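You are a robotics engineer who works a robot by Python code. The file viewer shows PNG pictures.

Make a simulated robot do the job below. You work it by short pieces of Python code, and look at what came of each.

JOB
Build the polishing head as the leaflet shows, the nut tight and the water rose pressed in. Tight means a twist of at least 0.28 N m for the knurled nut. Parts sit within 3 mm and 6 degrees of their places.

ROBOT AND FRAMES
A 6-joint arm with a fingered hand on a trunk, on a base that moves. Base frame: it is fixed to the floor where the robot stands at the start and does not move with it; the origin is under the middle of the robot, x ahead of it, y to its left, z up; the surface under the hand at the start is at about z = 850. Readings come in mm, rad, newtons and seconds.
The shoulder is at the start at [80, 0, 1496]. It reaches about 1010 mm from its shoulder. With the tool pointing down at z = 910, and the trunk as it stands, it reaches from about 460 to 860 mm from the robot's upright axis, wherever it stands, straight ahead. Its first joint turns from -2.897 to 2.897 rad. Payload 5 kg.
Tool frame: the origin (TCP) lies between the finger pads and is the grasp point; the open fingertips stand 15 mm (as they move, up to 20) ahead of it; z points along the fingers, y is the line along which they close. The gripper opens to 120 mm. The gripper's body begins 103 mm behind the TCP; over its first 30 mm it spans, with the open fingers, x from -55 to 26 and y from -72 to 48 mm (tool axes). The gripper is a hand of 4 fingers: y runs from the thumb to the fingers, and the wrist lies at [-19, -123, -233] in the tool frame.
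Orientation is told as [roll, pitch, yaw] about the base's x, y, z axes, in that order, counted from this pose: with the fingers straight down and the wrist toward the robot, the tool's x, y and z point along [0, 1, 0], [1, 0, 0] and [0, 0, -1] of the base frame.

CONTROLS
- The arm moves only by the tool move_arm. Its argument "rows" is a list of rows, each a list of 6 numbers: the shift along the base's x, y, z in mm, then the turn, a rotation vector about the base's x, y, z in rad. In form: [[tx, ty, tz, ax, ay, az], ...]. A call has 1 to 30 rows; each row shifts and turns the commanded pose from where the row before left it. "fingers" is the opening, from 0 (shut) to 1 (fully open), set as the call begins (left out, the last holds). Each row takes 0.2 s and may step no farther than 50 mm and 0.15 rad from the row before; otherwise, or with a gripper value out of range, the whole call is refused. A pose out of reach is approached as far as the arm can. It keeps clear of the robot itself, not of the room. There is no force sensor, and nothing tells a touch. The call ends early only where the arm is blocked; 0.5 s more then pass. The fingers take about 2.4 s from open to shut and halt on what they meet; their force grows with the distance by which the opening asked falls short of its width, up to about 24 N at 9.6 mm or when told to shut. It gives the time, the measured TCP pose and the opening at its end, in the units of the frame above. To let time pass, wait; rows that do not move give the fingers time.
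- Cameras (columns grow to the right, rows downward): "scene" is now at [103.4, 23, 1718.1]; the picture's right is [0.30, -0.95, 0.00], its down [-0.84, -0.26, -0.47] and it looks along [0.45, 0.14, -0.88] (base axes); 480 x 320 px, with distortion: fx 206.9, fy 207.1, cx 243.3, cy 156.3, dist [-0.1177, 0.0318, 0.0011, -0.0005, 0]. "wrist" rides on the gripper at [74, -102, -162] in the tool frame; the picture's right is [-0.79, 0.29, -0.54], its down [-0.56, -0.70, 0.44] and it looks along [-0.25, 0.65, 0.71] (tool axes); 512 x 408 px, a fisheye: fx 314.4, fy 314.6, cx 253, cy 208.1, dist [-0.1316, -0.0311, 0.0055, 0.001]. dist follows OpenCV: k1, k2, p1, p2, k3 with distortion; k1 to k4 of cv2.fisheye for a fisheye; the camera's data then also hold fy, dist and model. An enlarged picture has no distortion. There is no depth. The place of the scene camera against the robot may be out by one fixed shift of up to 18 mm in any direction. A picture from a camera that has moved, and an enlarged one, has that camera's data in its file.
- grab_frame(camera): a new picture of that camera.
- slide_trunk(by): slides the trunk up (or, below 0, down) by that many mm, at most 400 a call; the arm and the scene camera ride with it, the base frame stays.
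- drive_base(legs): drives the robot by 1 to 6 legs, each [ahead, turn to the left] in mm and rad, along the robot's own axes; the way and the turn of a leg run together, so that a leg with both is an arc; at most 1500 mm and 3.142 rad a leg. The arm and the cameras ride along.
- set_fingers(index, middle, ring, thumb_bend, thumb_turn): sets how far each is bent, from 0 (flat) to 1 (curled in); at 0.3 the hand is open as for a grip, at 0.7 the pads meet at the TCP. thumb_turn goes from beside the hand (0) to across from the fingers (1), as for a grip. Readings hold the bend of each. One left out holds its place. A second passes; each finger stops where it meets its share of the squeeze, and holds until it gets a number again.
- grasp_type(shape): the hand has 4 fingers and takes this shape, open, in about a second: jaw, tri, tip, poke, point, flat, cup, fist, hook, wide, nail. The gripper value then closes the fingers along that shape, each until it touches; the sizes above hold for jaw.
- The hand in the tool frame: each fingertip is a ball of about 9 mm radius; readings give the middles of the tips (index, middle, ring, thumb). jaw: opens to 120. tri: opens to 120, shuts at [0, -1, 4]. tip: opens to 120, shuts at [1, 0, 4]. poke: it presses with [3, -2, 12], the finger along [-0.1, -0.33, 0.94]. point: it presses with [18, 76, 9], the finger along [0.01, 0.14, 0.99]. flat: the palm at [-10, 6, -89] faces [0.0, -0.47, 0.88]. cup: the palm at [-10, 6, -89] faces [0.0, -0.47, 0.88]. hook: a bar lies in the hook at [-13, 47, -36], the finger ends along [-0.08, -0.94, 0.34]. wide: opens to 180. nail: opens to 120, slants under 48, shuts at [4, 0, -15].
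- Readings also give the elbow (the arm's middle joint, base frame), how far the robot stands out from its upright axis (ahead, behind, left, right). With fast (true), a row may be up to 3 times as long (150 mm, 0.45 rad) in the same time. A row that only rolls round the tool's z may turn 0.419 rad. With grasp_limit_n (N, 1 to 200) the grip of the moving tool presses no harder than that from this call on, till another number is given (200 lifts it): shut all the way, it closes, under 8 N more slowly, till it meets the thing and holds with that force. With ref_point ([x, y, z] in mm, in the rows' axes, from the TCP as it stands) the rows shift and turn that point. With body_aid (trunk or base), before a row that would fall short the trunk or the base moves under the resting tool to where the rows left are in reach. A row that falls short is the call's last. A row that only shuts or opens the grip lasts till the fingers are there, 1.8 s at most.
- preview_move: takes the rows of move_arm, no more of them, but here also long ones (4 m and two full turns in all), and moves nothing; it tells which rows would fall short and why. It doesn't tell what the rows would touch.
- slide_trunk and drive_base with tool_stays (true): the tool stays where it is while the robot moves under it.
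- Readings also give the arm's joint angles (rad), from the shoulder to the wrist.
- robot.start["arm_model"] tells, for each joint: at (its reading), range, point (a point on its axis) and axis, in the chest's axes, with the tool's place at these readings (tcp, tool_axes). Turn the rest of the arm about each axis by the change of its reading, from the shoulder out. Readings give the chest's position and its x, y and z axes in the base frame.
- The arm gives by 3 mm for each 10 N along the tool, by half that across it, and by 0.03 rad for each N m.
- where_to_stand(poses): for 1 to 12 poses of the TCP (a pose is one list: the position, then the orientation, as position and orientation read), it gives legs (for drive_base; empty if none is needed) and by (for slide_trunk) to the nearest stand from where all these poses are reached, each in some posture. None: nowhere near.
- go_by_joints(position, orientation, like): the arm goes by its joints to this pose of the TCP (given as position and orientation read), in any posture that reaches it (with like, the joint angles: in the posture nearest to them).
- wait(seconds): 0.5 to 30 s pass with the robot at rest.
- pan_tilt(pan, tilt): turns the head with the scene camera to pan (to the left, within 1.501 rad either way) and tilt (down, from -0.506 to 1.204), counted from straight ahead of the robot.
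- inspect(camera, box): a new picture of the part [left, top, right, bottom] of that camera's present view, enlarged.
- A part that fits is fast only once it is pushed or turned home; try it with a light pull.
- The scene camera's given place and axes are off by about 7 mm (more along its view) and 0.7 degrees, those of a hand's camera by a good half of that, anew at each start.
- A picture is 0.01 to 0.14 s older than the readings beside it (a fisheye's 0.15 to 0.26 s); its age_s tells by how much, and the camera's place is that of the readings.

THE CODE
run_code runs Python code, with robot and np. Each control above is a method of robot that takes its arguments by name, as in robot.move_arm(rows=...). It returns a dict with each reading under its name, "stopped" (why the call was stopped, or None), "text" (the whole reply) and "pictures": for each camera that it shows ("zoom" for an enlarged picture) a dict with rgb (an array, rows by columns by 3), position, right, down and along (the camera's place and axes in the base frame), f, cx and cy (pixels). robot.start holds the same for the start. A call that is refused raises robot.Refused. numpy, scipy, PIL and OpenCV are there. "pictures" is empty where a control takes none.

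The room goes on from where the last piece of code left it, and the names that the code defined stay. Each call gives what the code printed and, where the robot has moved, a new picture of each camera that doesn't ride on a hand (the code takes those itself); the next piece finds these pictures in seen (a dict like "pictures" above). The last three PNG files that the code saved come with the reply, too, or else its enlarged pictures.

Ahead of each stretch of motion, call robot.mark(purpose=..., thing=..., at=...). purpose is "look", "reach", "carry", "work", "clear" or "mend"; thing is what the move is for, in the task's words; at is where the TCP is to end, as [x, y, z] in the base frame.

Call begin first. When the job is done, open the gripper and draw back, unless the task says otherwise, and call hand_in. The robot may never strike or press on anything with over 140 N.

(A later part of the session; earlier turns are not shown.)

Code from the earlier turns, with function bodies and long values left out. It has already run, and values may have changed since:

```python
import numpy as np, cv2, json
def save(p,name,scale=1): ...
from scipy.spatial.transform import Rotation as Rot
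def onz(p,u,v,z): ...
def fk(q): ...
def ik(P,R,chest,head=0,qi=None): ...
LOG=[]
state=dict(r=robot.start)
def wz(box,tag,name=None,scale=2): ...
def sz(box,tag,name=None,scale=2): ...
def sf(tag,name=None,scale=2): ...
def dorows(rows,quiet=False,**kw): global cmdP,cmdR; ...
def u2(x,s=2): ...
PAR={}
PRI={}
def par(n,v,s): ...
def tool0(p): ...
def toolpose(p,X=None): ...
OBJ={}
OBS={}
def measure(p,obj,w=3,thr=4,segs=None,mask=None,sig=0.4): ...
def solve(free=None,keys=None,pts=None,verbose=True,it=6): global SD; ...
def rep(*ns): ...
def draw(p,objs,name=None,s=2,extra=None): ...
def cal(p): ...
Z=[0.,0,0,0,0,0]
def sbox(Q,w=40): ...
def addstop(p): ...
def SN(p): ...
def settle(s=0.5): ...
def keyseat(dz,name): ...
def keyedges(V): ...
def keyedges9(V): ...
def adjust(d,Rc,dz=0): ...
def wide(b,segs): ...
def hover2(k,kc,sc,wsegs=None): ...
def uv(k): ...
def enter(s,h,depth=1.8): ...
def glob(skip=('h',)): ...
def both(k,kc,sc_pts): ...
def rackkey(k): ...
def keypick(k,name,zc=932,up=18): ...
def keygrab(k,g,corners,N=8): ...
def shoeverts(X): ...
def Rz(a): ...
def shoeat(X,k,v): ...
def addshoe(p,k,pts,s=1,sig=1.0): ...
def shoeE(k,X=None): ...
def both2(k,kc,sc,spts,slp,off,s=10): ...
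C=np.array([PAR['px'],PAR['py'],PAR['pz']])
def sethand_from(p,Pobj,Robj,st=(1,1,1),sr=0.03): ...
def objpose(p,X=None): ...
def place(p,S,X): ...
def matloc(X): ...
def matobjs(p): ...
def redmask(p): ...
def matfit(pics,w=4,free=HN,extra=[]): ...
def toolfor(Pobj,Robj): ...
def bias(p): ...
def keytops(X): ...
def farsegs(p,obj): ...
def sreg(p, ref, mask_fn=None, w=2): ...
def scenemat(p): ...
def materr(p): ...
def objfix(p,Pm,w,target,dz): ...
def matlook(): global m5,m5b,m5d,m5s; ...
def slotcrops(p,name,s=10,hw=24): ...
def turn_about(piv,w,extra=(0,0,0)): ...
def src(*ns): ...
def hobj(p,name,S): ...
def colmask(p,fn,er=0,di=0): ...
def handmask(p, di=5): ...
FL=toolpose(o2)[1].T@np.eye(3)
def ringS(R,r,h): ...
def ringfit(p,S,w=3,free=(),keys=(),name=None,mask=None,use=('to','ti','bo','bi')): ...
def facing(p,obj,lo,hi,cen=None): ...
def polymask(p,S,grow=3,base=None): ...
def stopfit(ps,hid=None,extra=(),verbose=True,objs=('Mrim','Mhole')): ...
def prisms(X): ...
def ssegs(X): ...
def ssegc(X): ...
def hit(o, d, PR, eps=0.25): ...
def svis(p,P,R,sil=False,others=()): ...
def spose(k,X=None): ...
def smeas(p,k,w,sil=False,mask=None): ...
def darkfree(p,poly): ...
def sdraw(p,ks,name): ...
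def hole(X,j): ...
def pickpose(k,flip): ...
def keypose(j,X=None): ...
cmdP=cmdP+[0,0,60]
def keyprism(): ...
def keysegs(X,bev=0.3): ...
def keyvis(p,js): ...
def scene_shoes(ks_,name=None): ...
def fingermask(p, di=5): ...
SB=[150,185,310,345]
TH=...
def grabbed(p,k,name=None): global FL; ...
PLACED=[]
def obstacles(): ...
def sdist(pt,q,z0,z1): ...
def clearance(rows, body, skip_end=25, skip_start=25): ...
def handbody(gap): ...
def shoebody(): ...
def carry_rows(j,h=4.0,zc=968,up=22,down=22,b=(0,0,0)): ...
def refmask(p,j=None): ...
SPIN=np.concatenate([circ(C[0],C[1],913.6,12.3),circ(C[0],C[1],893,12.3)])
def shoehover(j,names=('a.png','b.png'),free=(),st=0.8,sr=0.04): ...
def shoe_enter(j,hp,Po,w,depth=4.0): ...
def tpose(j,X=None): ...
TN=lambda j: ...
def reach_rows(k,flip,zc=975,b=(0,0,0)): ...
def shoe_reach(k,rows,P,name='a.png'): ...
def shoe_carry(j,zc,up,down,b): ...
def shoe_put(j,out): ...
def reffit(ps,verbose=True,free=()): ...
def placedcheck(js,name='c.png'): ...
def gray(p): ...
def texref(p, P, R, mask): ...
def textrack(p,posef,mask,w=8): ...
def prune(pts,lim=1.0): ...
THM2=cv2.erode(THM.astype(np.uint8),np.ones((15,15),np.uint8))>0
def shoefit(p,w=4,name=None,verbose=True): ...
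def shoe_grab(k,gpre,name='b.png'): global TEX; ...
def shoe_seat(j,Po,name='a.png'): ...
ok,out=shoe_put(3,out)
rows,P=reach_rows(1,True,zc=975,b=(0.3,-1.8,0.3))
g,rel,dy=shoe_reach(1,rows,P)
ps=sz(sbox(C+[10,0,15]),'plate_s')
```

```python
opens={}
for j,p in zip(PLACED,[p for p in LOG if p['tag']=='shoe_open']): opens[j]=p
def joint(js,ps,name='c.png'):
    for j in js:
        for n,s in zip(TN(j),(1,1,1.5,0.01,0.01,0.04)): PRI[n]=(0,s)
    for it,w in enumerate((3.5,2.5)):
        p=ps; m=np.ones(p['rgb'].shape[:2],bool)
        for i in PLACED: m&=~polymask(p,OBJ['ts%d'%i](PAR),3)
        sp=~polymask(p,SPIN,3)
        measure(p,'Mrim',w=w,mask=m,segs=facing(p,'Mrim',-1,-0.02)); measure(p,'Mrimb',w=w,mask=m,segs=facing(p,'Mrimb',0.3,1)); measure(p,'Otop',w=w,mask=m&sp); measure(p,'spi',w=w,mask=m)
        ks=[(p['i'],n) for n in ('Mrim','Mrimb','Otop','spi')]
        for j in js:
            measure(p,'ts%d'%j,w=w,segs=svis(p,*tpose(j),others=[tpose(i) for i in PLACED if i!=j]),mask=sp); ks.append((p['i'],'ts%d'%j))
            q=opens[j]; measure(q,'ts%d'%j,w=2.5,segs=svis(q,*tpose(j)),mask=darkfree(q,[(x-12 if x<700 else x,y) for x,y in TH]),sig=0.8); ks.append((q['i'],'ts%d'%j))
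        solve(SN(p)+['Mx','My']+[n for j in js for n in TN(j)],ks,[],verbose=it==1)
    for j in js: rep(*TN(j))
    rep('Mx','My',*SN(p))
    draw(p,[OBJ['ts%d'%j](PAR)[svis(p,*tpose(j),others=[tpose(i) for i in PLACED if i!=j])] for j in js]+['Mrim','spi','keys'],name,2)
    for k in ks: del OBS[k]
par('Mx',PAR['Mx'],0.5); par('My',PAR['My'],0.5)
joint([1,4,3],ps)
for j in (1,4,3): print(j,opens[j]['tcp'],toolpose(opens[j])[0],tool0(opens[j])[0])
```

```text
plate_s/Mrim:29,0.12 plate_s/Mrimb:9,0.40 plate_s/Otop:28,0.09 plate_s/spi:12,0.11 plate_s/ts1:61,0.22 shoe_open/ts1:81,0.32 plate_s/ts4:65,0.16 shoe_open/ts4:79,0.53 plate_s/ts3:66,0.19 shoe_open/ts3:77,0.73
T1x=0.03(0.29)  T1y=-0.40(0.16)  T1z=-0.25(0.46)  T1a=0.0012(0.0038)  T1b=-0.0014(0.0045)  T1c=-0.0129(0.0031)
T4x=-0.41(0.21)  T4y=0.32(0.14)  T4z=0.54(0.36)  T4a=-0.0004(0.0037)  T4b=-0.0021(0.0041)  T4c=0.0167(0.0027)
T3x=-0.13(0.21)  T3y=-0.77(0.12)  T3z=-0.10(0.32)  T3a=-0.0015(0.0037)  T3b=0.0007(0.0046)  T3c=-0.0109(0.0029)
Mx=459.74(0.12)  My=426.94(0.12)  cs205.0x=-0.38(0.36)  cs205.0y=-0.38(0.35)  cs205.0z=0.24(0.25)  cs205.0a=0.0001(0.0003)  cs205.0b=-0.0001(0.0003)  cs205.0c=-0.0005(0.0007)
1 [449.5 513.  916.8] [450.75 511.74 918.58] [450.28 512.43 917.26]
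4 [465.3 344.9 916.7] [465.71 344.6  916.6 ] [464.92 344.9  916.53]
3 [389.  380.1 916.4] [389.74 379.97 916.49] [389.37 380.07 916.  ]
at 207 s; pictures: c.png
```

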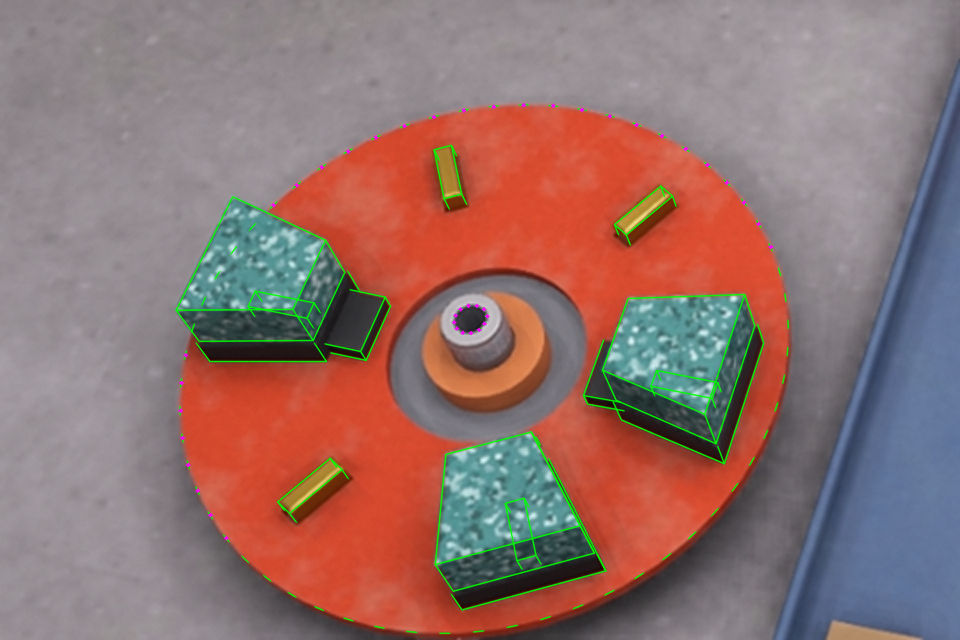

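```python
out=shoe_carry(2,980,24,40,(-1.0,-1.5,0))
```

```text
[383.9 461.1 931.1] 21 (np.float64(21.183572536388855), array([399., 431., 978.])) every row is in reach
t 212.7 stopped None pos [383.2, 462.3, 929.2] ori [0.004, 0.002, -0.442] gap 37.9
  cmd [382.92 459.59 931.15] [ 0.    0.   -0.45] err [ 0.28  2.71 -1.95] [ 2. -2.  9.] tips [[11.5, 26.4, 5.2], [-10.6, 27.5, 4.1], [-33.4, -4.8, -77.8], [1.6, -31.0, 2.9]] chest [0.4, 0.4, 1508.2]
speckles 45 of 45 edge px 0.59
hx=0.46(0.07)  hy=-2.36(0.11)  hz=33.01(0.14)  ha=0.0064(0.0016)  hb=-0.0082(0.0014)  hc=-0.0105(0.0010)
shoe_hover/Mrimb:15,0.34 shoe_hover/Mhole:5,0.14 shoe_hover/Otop:8,0.07 shoe_hoverw/Mrim:20,0.09 shoe_hoverw/Mrimb:15,0.39 shoe_hoverw/Mhole:3,0.31 shoe_hoverw/Otop:13,0.36 shoe_hoverw/keys:10,0.48
s212.7x=0.54(0.07)  s212.7y=0.57(0.13)  s212.7z=0.45(0.17)  s212.7a=-0.0011(0.0012)  s212.7b=-0.0010(0.0010)  s212.7c=-0.0002(0.0013)
fit 0.74 shoe - seat (u,v,z) [ 0.52 -1.97 11.47] world [0.35 2.  ] turn mrad (u,v,z) [ 6. -4. -6.]
at 213 s; pictures: scene, a.png, b.png
```

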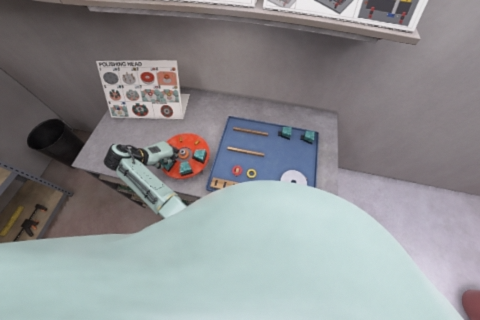

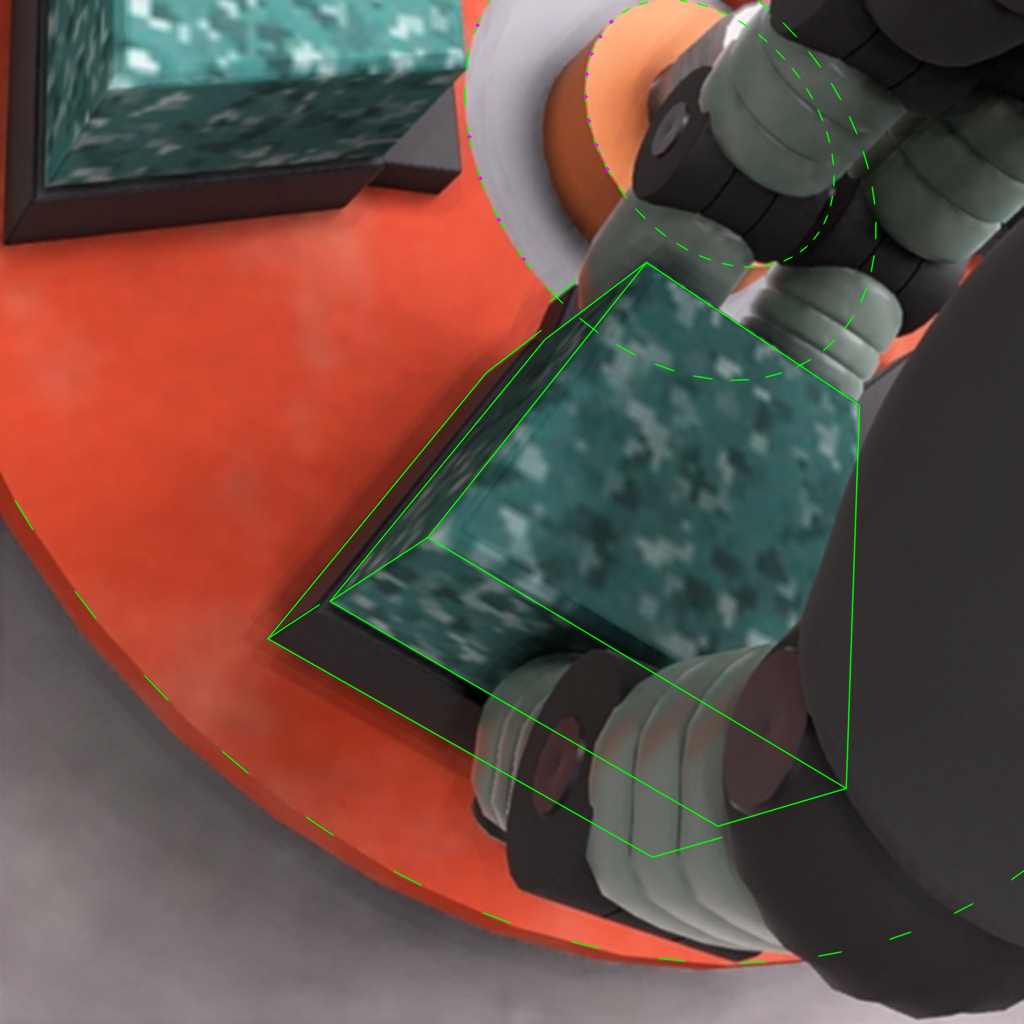

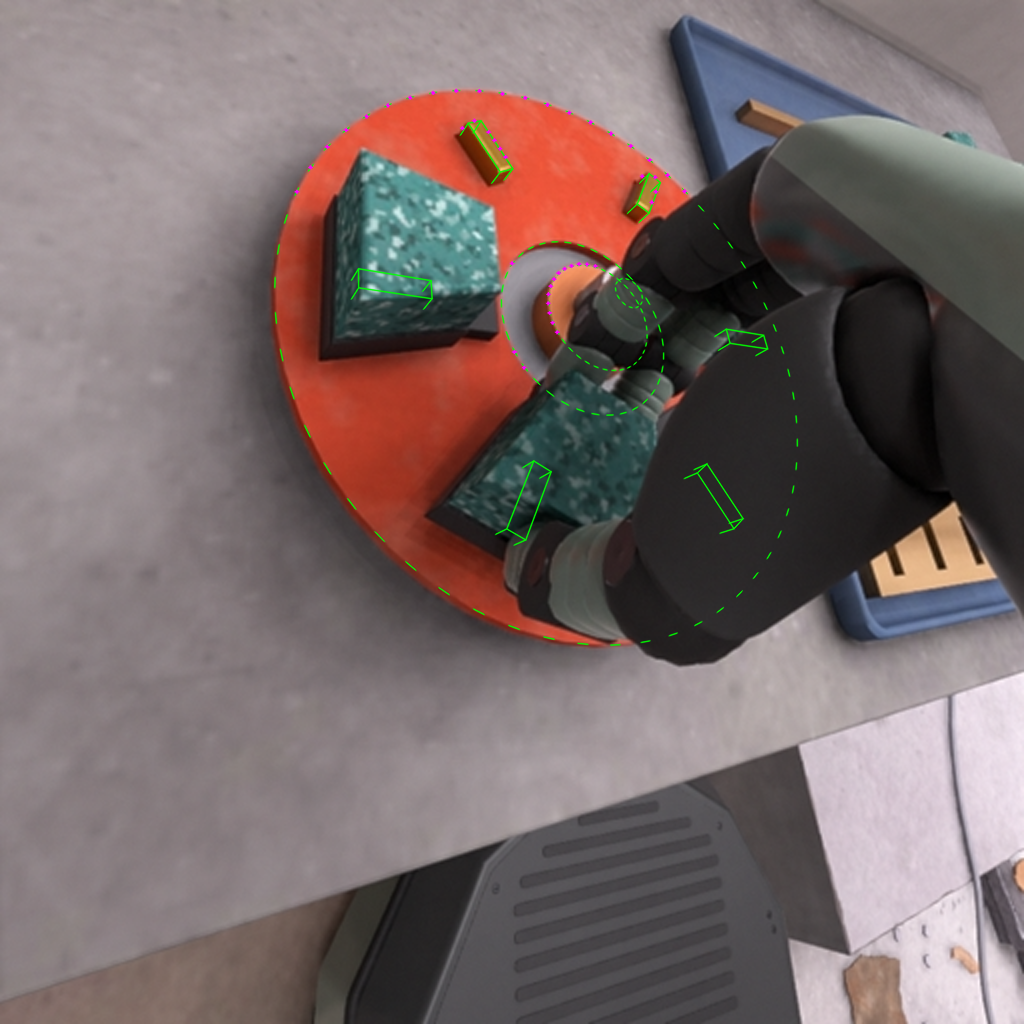

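```python
def shoe_enter(j,hp,Po,w,depth=4.0):
    Q,Rk=keypose(j); hgt=Po[2]-(Q[2]+PAR['kP']-PAR['mt'])
    w2=w*(np.abs(w)>0.013)
    d,Rc=objfix(hp,Po,w2,Q,0); rw=Rot.from_matrix(Rc).as_rotvec(); d1=max(0,min(1.5,hgt-2.5)); d2=max(0,min(0.8,hgt-d1-2.0)); rest=hgt-d1-d2+depth
    rows=[[d[0],d[1],d[2]-d1,*rw],[0,0,-d2,0,0,0],[0,0,-rest/2,0,0,0],[0,0,-rest/2,0,0,0]]
    dorows([[float(v) for v in r] for r in rows],quiet=True); settle()
ok,out=shoe_put(2,out); print(ok)
opens[2]=[p for p in LOG if p['tag']=='shoe_open'][-1]
```

```text
t 214.5 stopped None pos [383.7, 459.2, 923.6] ori [0.007, 0.004, -0.451] gap 37.9
  cmd [382.57 457.59 924.97] [ 0.    0.   -0.45] err [ 1.13  1.61 -1.37] [ 6. -1.  0.] tips [[11.7, 27.0, 5.4], [-10.6, 27.5, 4.1], [-33.4, -4.8, -77.8], [1.6, -31.0, 2.9]] chest [0.6, -0.3, 1508.7]
speckles 45 of 45 edge px 0.54
hx=1.14(0.07)  hy=-2.46(0.11)  hz=32.97(0.14)  ha=0.0088(0.0016)  hb=0.0120(0.0014)  hc=-0.0108(0.0010)
shoe_hover/Mrimb:16,0.39 shoe_hover/Mhole:5,0.10 shoe_hover/Otop:7,0.07 shoe_hoverw/Mrim:20,0.11 shoe_hoverw/Mrimb:13,0.25 shoe_hoverw/Mhole:3,0.25 shoe_hoverw/Otop:13,0.38 shoe_hoverw/keys:12,0.39
s214.5x=0.27(0.06)  s214.5y=-0.05(0.13)  s214.5z=0.54(0.15)  s214.5a=-0.0021(0.0012)  s214.5b=-0.0011(0.0010)  s214.5c=-0.0009(0.0013)
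fit 0.76 shoe - seat (u,v,z) [0.21 0.76 6.51] world [-0.51 -0.61] turn mrad (u,v,z) [-17.  -7. -15.]
in-hand change [ 0.69 -0.1  -0.04  0.    0.02 -0.  ]
t 217.3 stopped None pos [382.4, 460.2, 918.4] ori [0.005, 0.003, -0.452] gap 63.6
  cmd [382.57 457.59 917.56] [ 0.    0.   -0.45] err [-0.17  2.61  0.84] [ 4. -1. -1.] tips [[12.2, 41.0, 4.9], [-11.0, 41.4, 4.7], [-33.3, -7.9, -65.9], [0.6, -42.1, 3.6]] chest [0.4, -0.6, 1508.7]
speckles 46
T2x=0.42(0.11)  T2y=0.23(0.07)  T2z=1.79(0.13)  T2a=-0.0008(0.0014)  T2b=0.0008(0.0016)  T2c=-0.0142(0.0010)
False
at 217 s; pictures: scene, b.png, c.png, a.png
```

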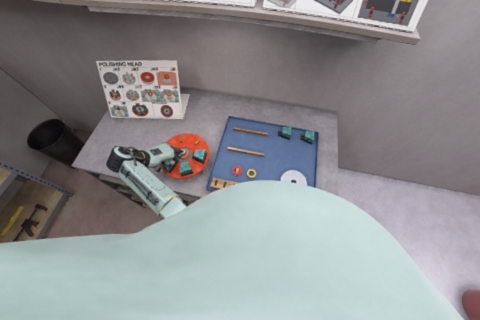

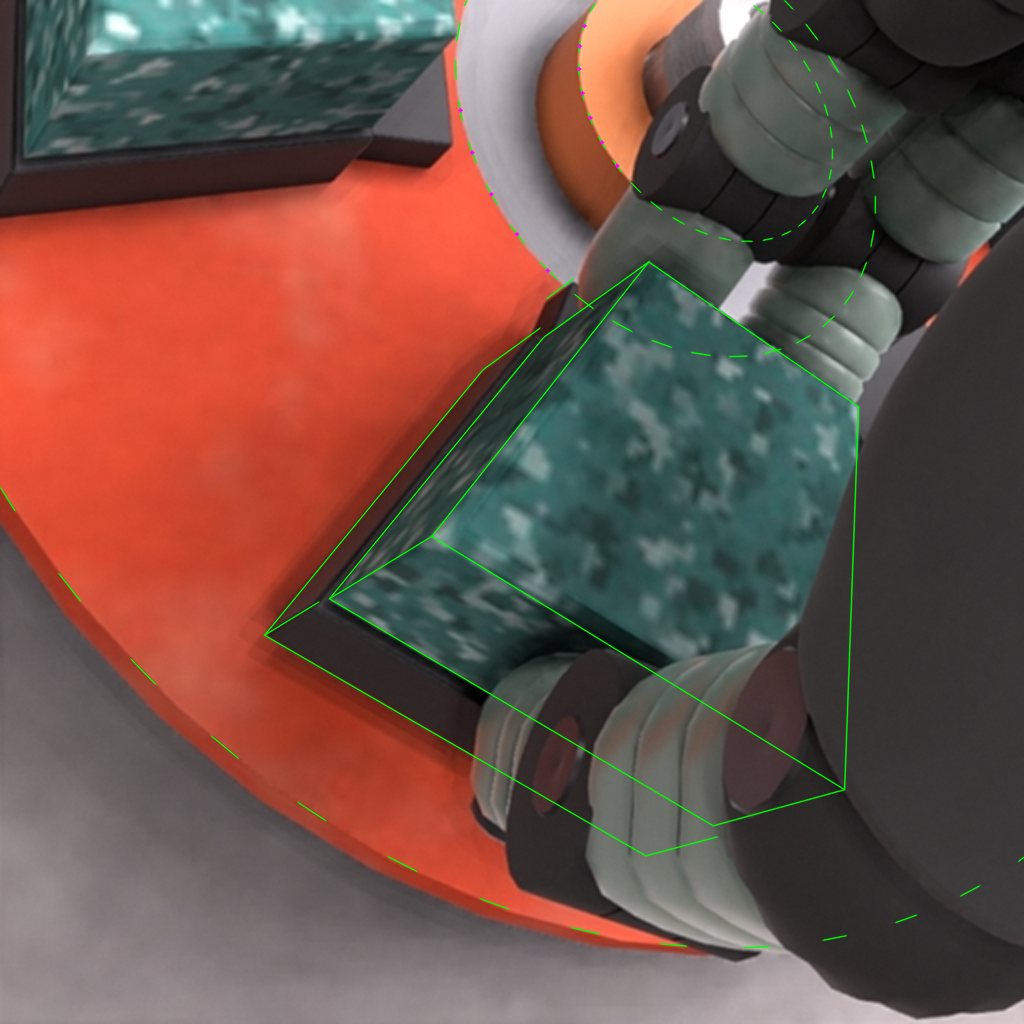

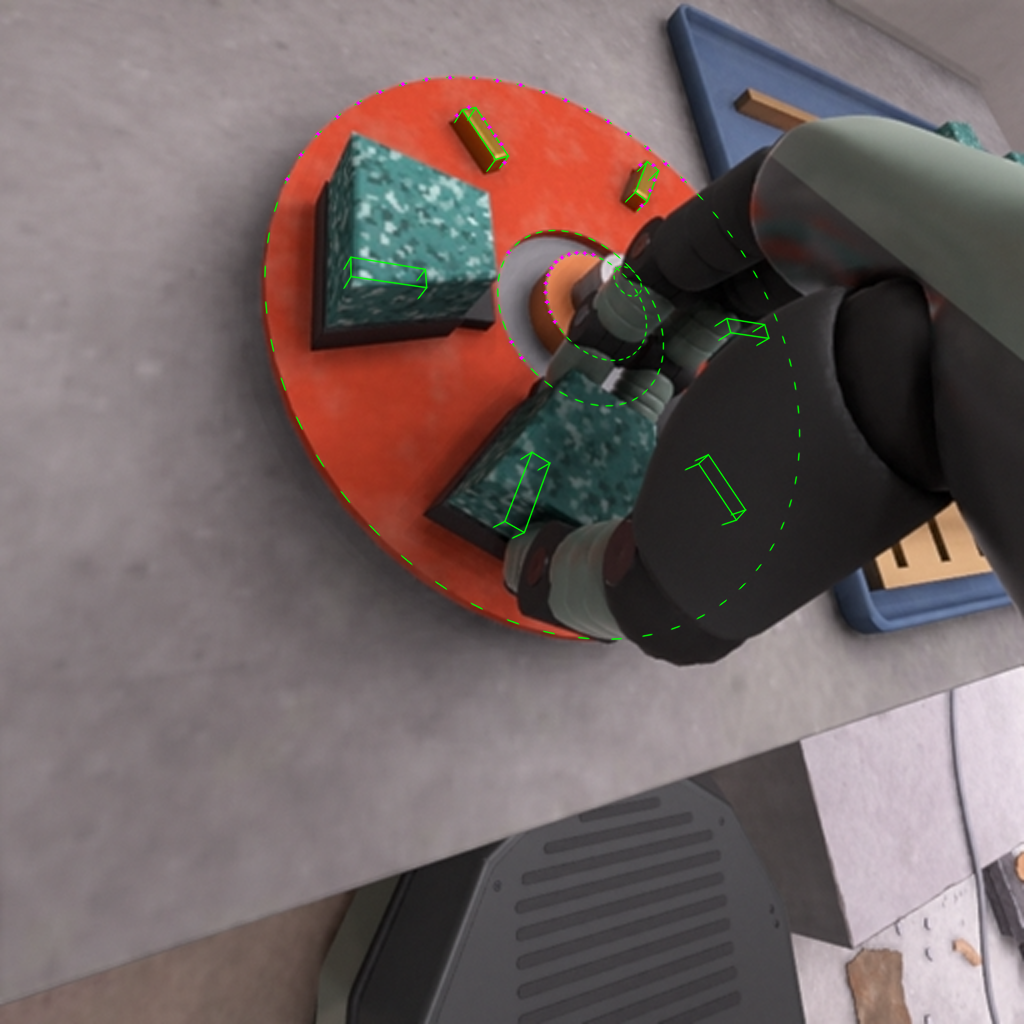

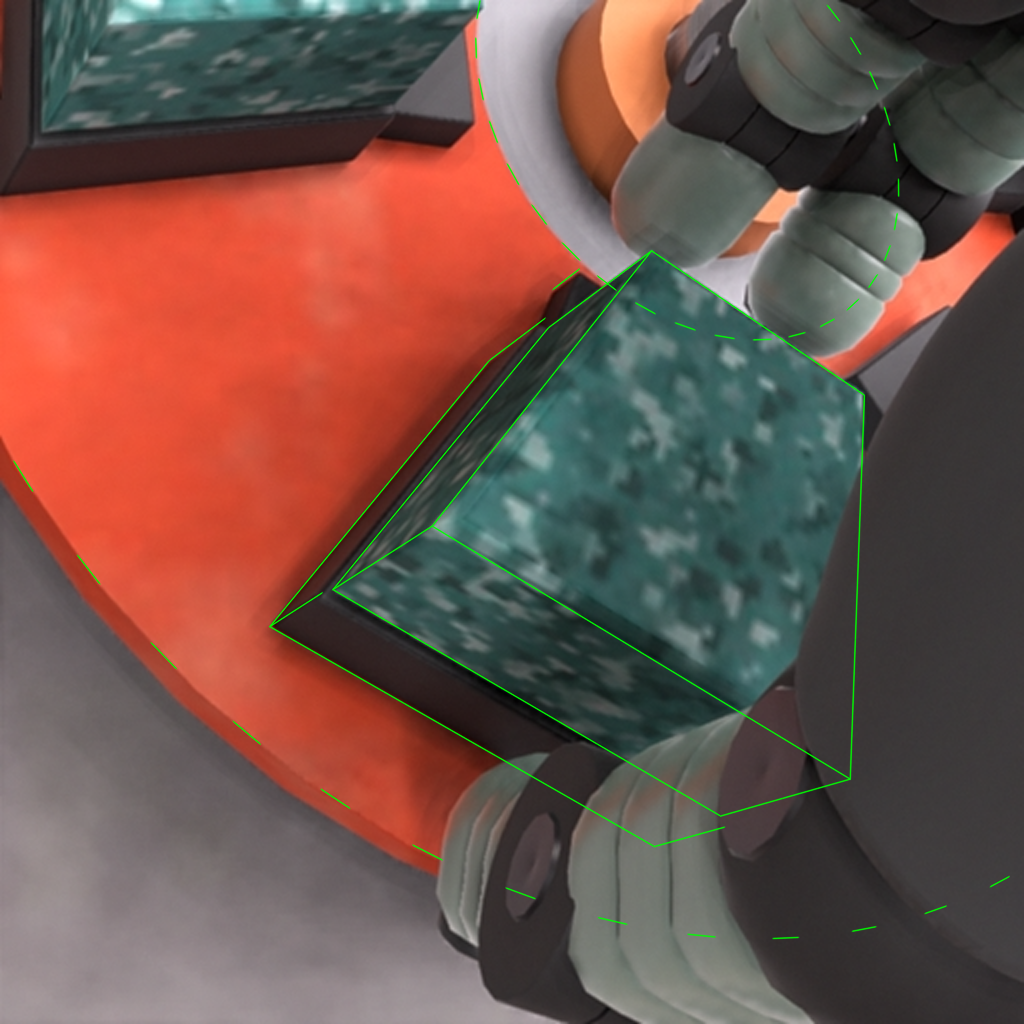

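```python
w2=wz([100,130,260,290],'shoe1_side')
scene_shoes([3,0]); rows,P=reach_rows(3,False,zc=975,b=(0,0,0))
ch=np.array(state['r']['chest position'])
for k in (3,0): print(k,ik(*pickpose(k,False),ch))
print(robot.preview_move(rows=rows)['text'])
sw=sf('scene_all','a.png',2)
# where the wall and shelf are, against the arm at the far pick
q,_=ik(*pickpose(3,False),ch); print(fk(q)[2]+ch if not isinstance(fk(q)[2],list) else [np.round(np.array(x[0])+ch) if isinstance(x,tuple) else np.round(x+ch) for x in fk(q)[2]])
```

```text
shoe 3 n 56 median px 0.56 within 1.5px 0.91
shoe 0 n 56 median px 0.45 within 1.5px 0.91
rows 23 clear (np.float64(13.962269884635202), array([386., 451., 951.])) every row is in reach
3 (array([-0.  ,  0.82,  0.  ,  0.44, -0.68, -1.29,  1.72]), np.float64(7.179223415509249e-13))
0 (array([-0.18,  0.74,  0.  ,  0.6 , -0.66, -1.41,  1.74]), np.float64(1.2708162250448336e-12))
every row is in reach
fingertips at the last pose, as now bent (base frame): [[758.0, -159.0, 883.0], [736.0, -161.0, 882.0], [710.0, -113.0, 954.0], [741.0, -77.0, 884.0]]
[array([  80.,   -1., 1614.]), array([  80.,   -1., 1509.]), array([ 170.,   -0., 1426.]), array([ 406.,    0., 1261.]), array([ 497.,    1., 1191.]), array([ 717.,    1., 1120.]), array([ 720.,  -41., 1065.])]
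at 217 s; pictures: scene, a.png
```

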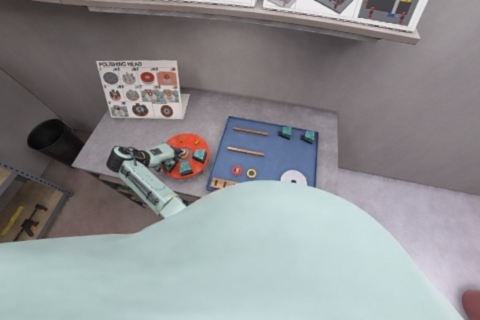

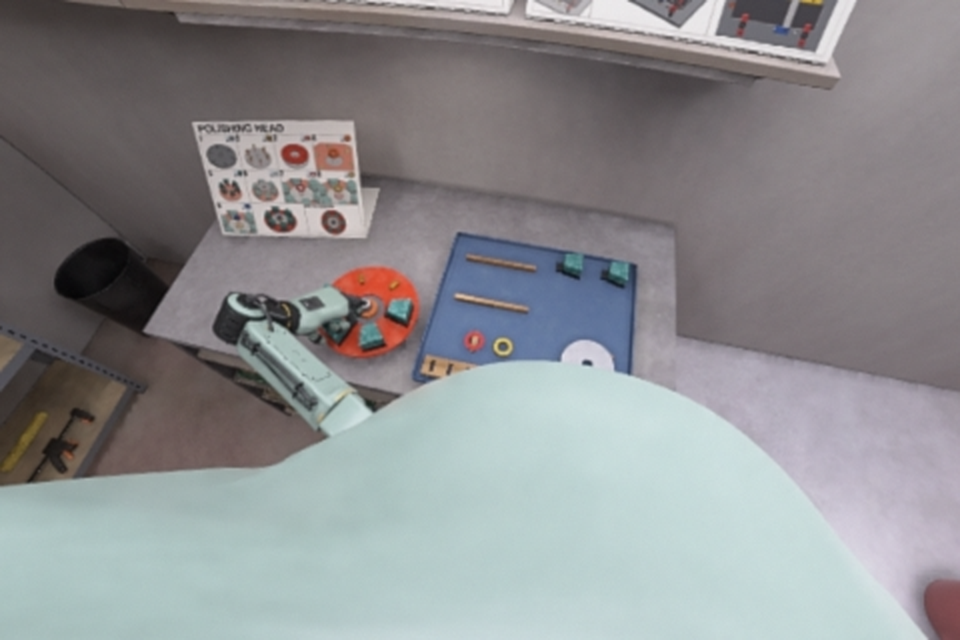

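```python
c=cal(sw)
for uv_ in [(676,224),(380,182),(530,203)]: print('table back',np.round(onz(c,*u2(uv_,2),850.)))
for uv_ in [(364,238),(222,236),(378,190)]: print('leaflet foot',np.round(onz(c,*u2(uv_,2),850.)))
for z in (1350,1400,1450,1500): 
    c2=dict(c); c2['position']=c['position']-[0,0,58]
    print(z,np.round(onz(c,419.5,39,z)),np.round(onz(c2,436.5,14.5,z)))
```

```text
table back [ 988. -261.  850.]
table back [879. 601. 850.]
table back [930. 154. 850.]
leaflet foot [672. 551. 850.]
leaflet foot [562. 955. 850.]
leaflet foot [847. 592. 850.]
1350 [ 932. -368. 1350.] [ 990. -390. 1350.]
1400 [ 823. -317. 1400.] [ 852. -326. 1400.]
1450 [ 713. -266. 1450.] [ 713. -262. 1450.]
1500 [ 603. -215. 1500.] [ 575. -198. 1500.]
at 217 s; pictures: none, as the robot has not moved
```

```python
g,rel,dy=shoe_reach(3,rows,P)
ps=sz(sbox(C+[10,0,15]),'plate_s'); save(ps,'c.png',2)
if abs(rel[0])<3.5 and abs(rel[1])<3.5 and abs(dy)<3: g2=shoe_grab(3,g)
```

```text
t 223.0 stopped None pos [744.1, -118.6, 887.4] ori [0.001, 0.001, -1.508] gap 63.6
  cmd [ 744.01 -120.37  887.44] [ 0.    0.   -1.51] err [ 0.09  1.77 -0.04] [ 1. -1.  4.] tips [[12.2, 41.0, 4.9], [-11.0, 41.4, 4.7], [-33.3, -7.9, -65.9], [0.6, -42.1, 3.6]] chest [0.9, 0.7, 1510.5]
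shoe_pre/sh3:82,0.41
shoe refit by [ 0.64 -0.67  0.01] shoe in tool [ 0.36  1.73 31.49] yaw off 0.1
t 225.0 stopped None pos [744.1, -118.6, 887.0] ori [0.001, 0.001, -1.508] gap 38.4
  cmd [ 744.01 -120.37  887.44] [ 0.    0.   -1.51] err [ 0.09  1.77 -0.44] [ 1. -1.  4.] tips [[10.8, 26.8, 4.5], [-12.6, 27.0, 4.2], [-32.7, -7.1, -74.9], [0.5, -31.3, 2.7]] chest [1.1, 0.6, 1510.5]
speckles 1 of 3 edge px 0.8
hx=0.30(0.13)  hy=-1.65(0.33)  hz=32.73(0.41)  ha=0.1340(0.0039)  hb=-0.0037(0.0027)  hc=0.0547(0.0032)
fit 0.58 moved by [-0.27  3.37 -1.73] [133.6   12.28 -54.45]
at 225 s; pictures: scene, a.png, c.png, b.png
```

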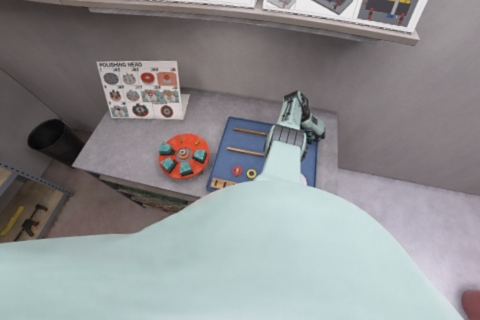

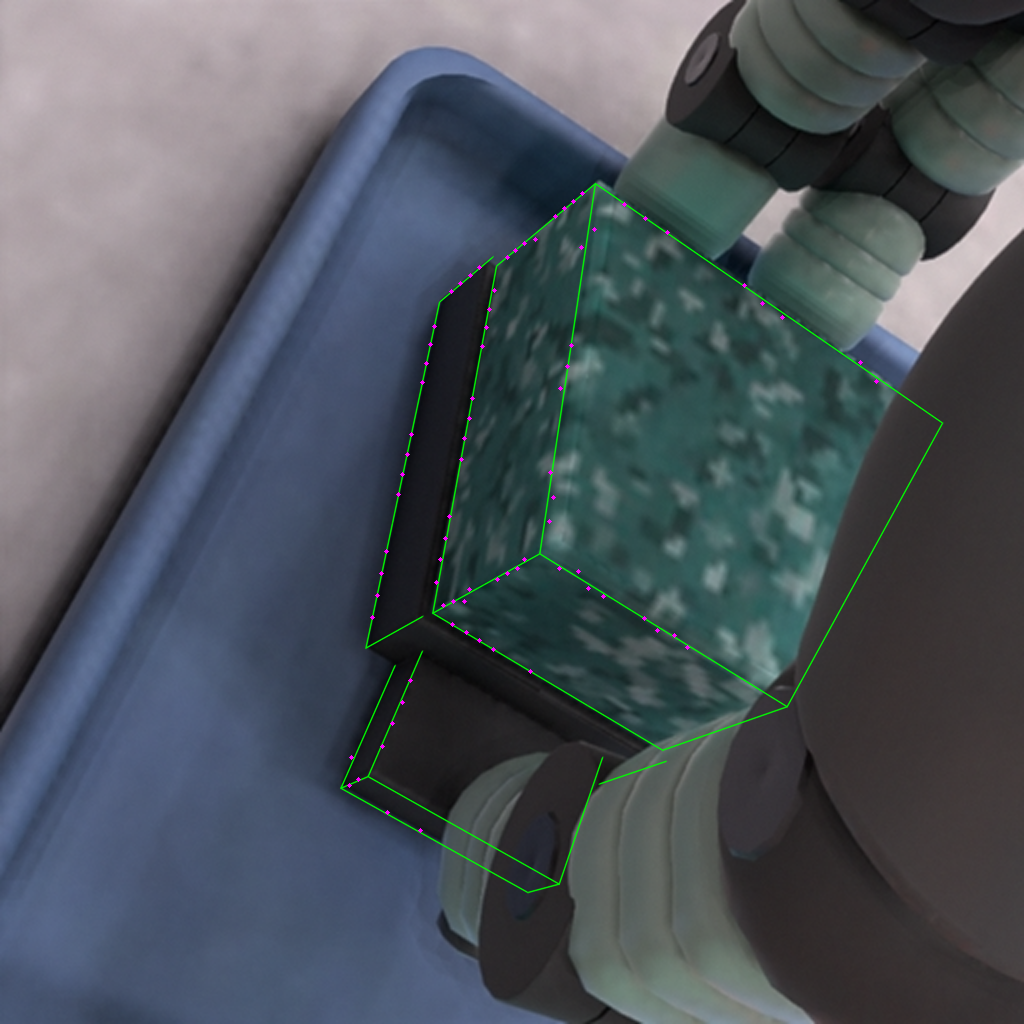

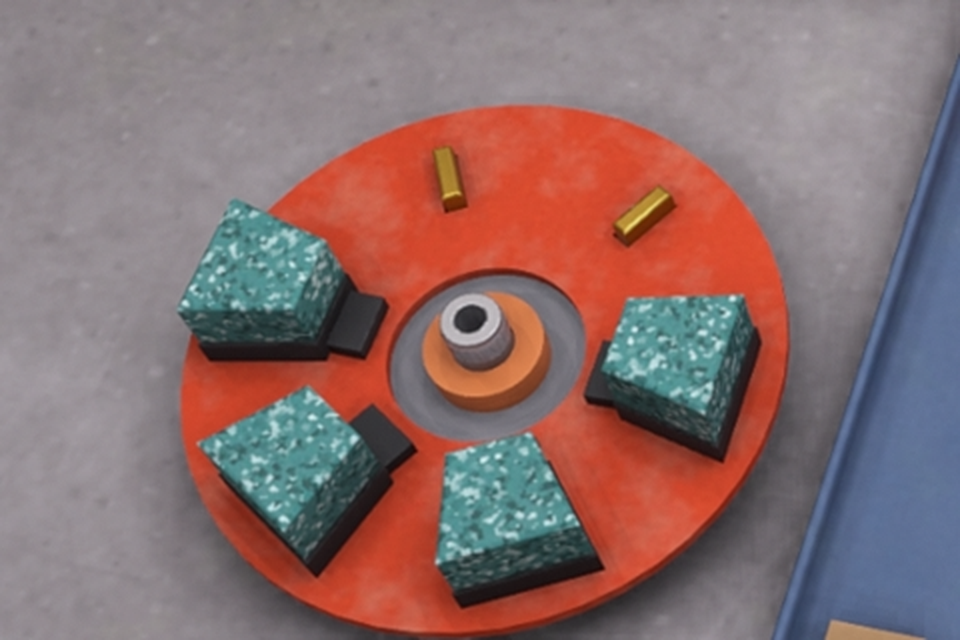

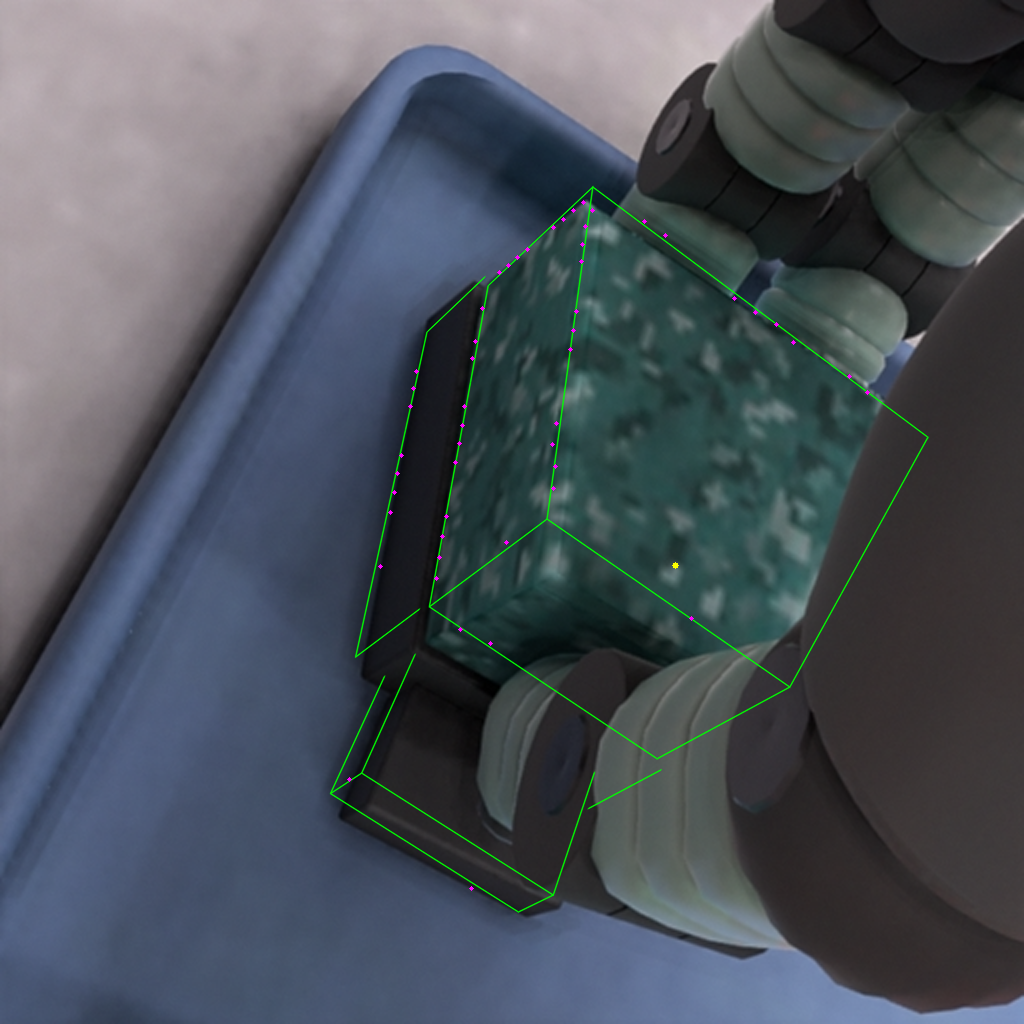

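```python
def grabbed(p,k,name=None):
    global FL
    addstop(p); P,R=spose(k); FL=toolpose(p)[1].T@R
    sethand_from(p,P,R,st=(2,2,0.7),sr=0.02); PRI['hc']=(0,0.05); par('hy',-1.7,2)
    q=shoefit(p,9,verbose=False); q=shoefit(p,3,name); Po,Ro=objpose(p); print('fit',round(q,2),'moved by',Po-P,Rot.from_matrix(Ro@R.T).as_rotvec()*1000)
grabbed(g2,3,'a.png'); joint([1,4,3,2],ps,'b.png')
```

```text
speckles 60 of 61 edge px 0.41
hx=0.29(0.05)  hy=-1.06(0.09)  hz=31.47(0.12)  ha=-0.0042(0.0015)  hb=0.0027(0.0013)  hc=-0.0291(0.0010)
fit 0.79 moved by [-0.25  2.78 -0.47] [-4.08 -3.01 29.07]
plate_s/Mrim:29,0.12 plate_s/Mrimb:7,1.63 plate_s/Otop:28,0.09 plate_s/spi:12,0.14 plate_s/ts1:60,0.27 shoe_open/ts1:81,0.32 plate_s/ts4:64,0.16 shoe_open/ts4:79,0.54 plate_s/ts3:65,0.21 shoe_open/ts3:72,0.58 plate_s/ts2:63,0.17 shoe_open/ts2:82,0.75
T1x=0.15(0.29)  T1y=-0.44(0.16)  T1z=-0.50(0.47)  T1a=0.0018(0.0038)  T1b=-0.0012(0.0045)  T1c=-0.0125(0.0032)
T4x=-0.46(0.21)  T4y=0.34(0.14)  T4z=0.44(0.36)  T4a=-0.0006(0.0037)  T4b=-0.0024(0.0041)  T4c=0.0167(0.0027)
T3x=-0.05(0.20)  T3y=-0.77(0.12)  T3z=-0.17(0.33)  T3a=-0.0007(0.0037)  T3b=-0.0010(0.0044)  T3c=-0.0103(0.0029)
T2x=-0.29(0.13)  T2y=0.61(0.11)  T2z=0.58(0.17)  T2a=-0.0015(0.0037)  T2b=-0.0050(0.0043)  T2c=-0.0128(0.0029)
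Mx=459.67(0.13)  My=426.89(0.13)  cs223.0x=-0.21(0.36)  cs223.0y=-0.43(0.35)  cs223.0z=0.26(0.26)  cs223.0a=0.0001(0.0003)  cs223.0b=-0.0001(0.0003)  cs223.0c=-0.0009(0.0007)
at 225 s; pictures: a.png, b.png
```

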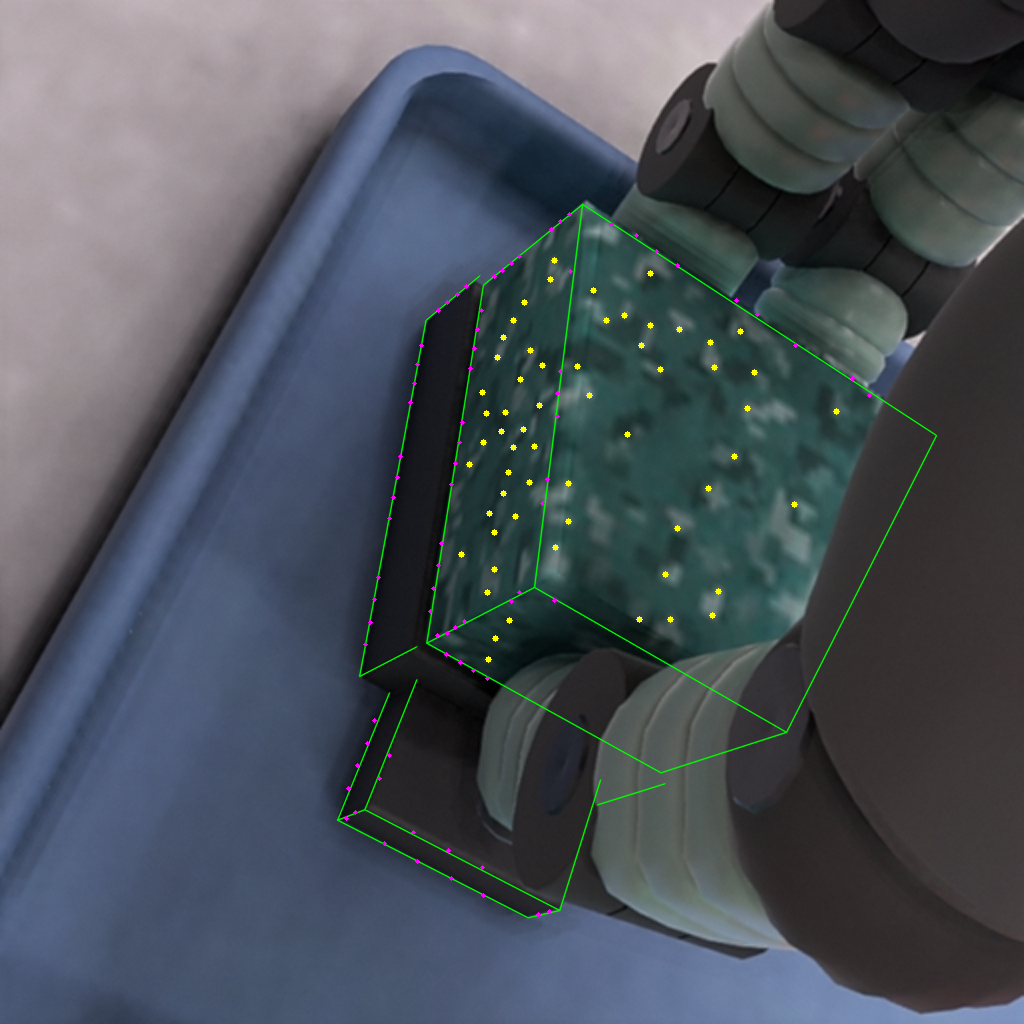

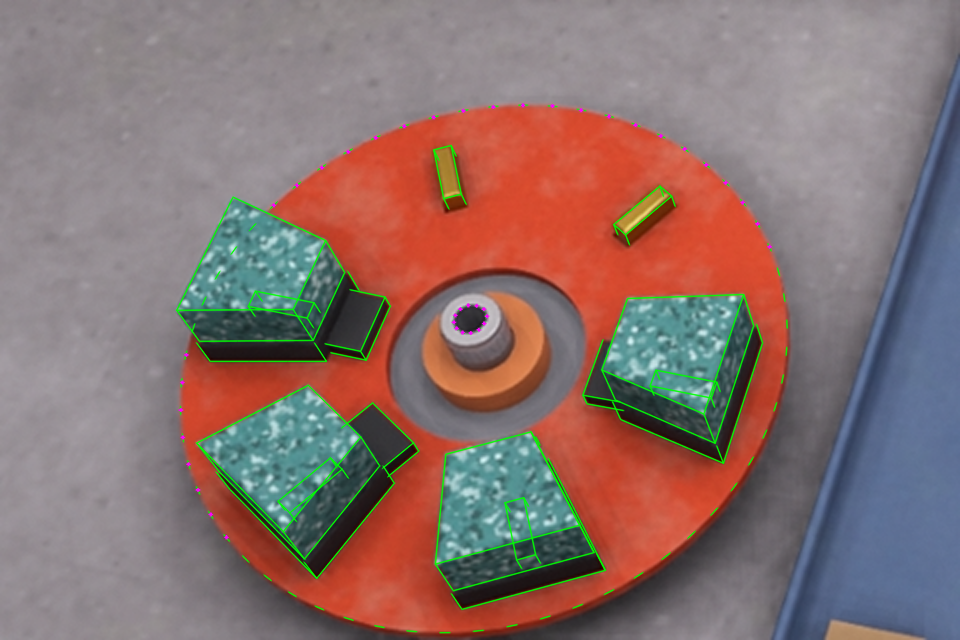

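```python
out=shoe_carry(5,966,42,26,(-0.6,-2.0,0.8))
```

```text
[537.6 389.4 930.1] 19 (np.float64(21.465910001653988), array([724., -71., 949.])) every row is in reach
t 229.8 stopped None pos [537.9, 388.9, 928.8] ori [0.001, 0.007, -0.463] gap 37.3
  cmd [537.01 387.36 930.87] [-0.    0.01 -0.46] err [ 0.89  1.54 -2.07] [3. 1. 0.] tips [[10.8, 26.8, 4.5], [-10.8, 27.5, 4.1], [-33.0, -5.0, -77.6], [-0.3, -31.0, 4.5]] chest [-0.1, -0.0, 1512.5]
speckles 61 of 61 edge px 0.43
hx=0.04(0.05)  hy=-0.97(0.09)  hz=31.82(0.12)  ha=-0.0067(0.0015)  hb=-0.0089(0.0013)  hc=-0.0396(0.0010)
shoe_hover/Mrim:9,0.25 shoe_hover/Mhole:4,0.39 shoe_hoverw/Mrim:14,0.10 shoe_hoverw/Mhole:12,0.12 shoe_hoverw/Otop:32,0.14 shoe_hoverw/spi:12,0.52 shoe_hoverw/keys:7,1.12
s229.8x=1.04(0.07)  s229.8y=-0.04(0.10)  s229.8z=0.72(0.08)  s229.8a=0.0027(0.0011)  s229.8b=-0.0034(0.0010)  s229.8c=-0.0048(0.0012)
fit 0.75 shoe - seat (u,v,z) [ 1.65 -0.59 13.16] world [ 1.25 -1.23] turn mrad (u,v,z) [-5. -3.  6.]
at 230 s; pictures: scene, a.png, b.png
```

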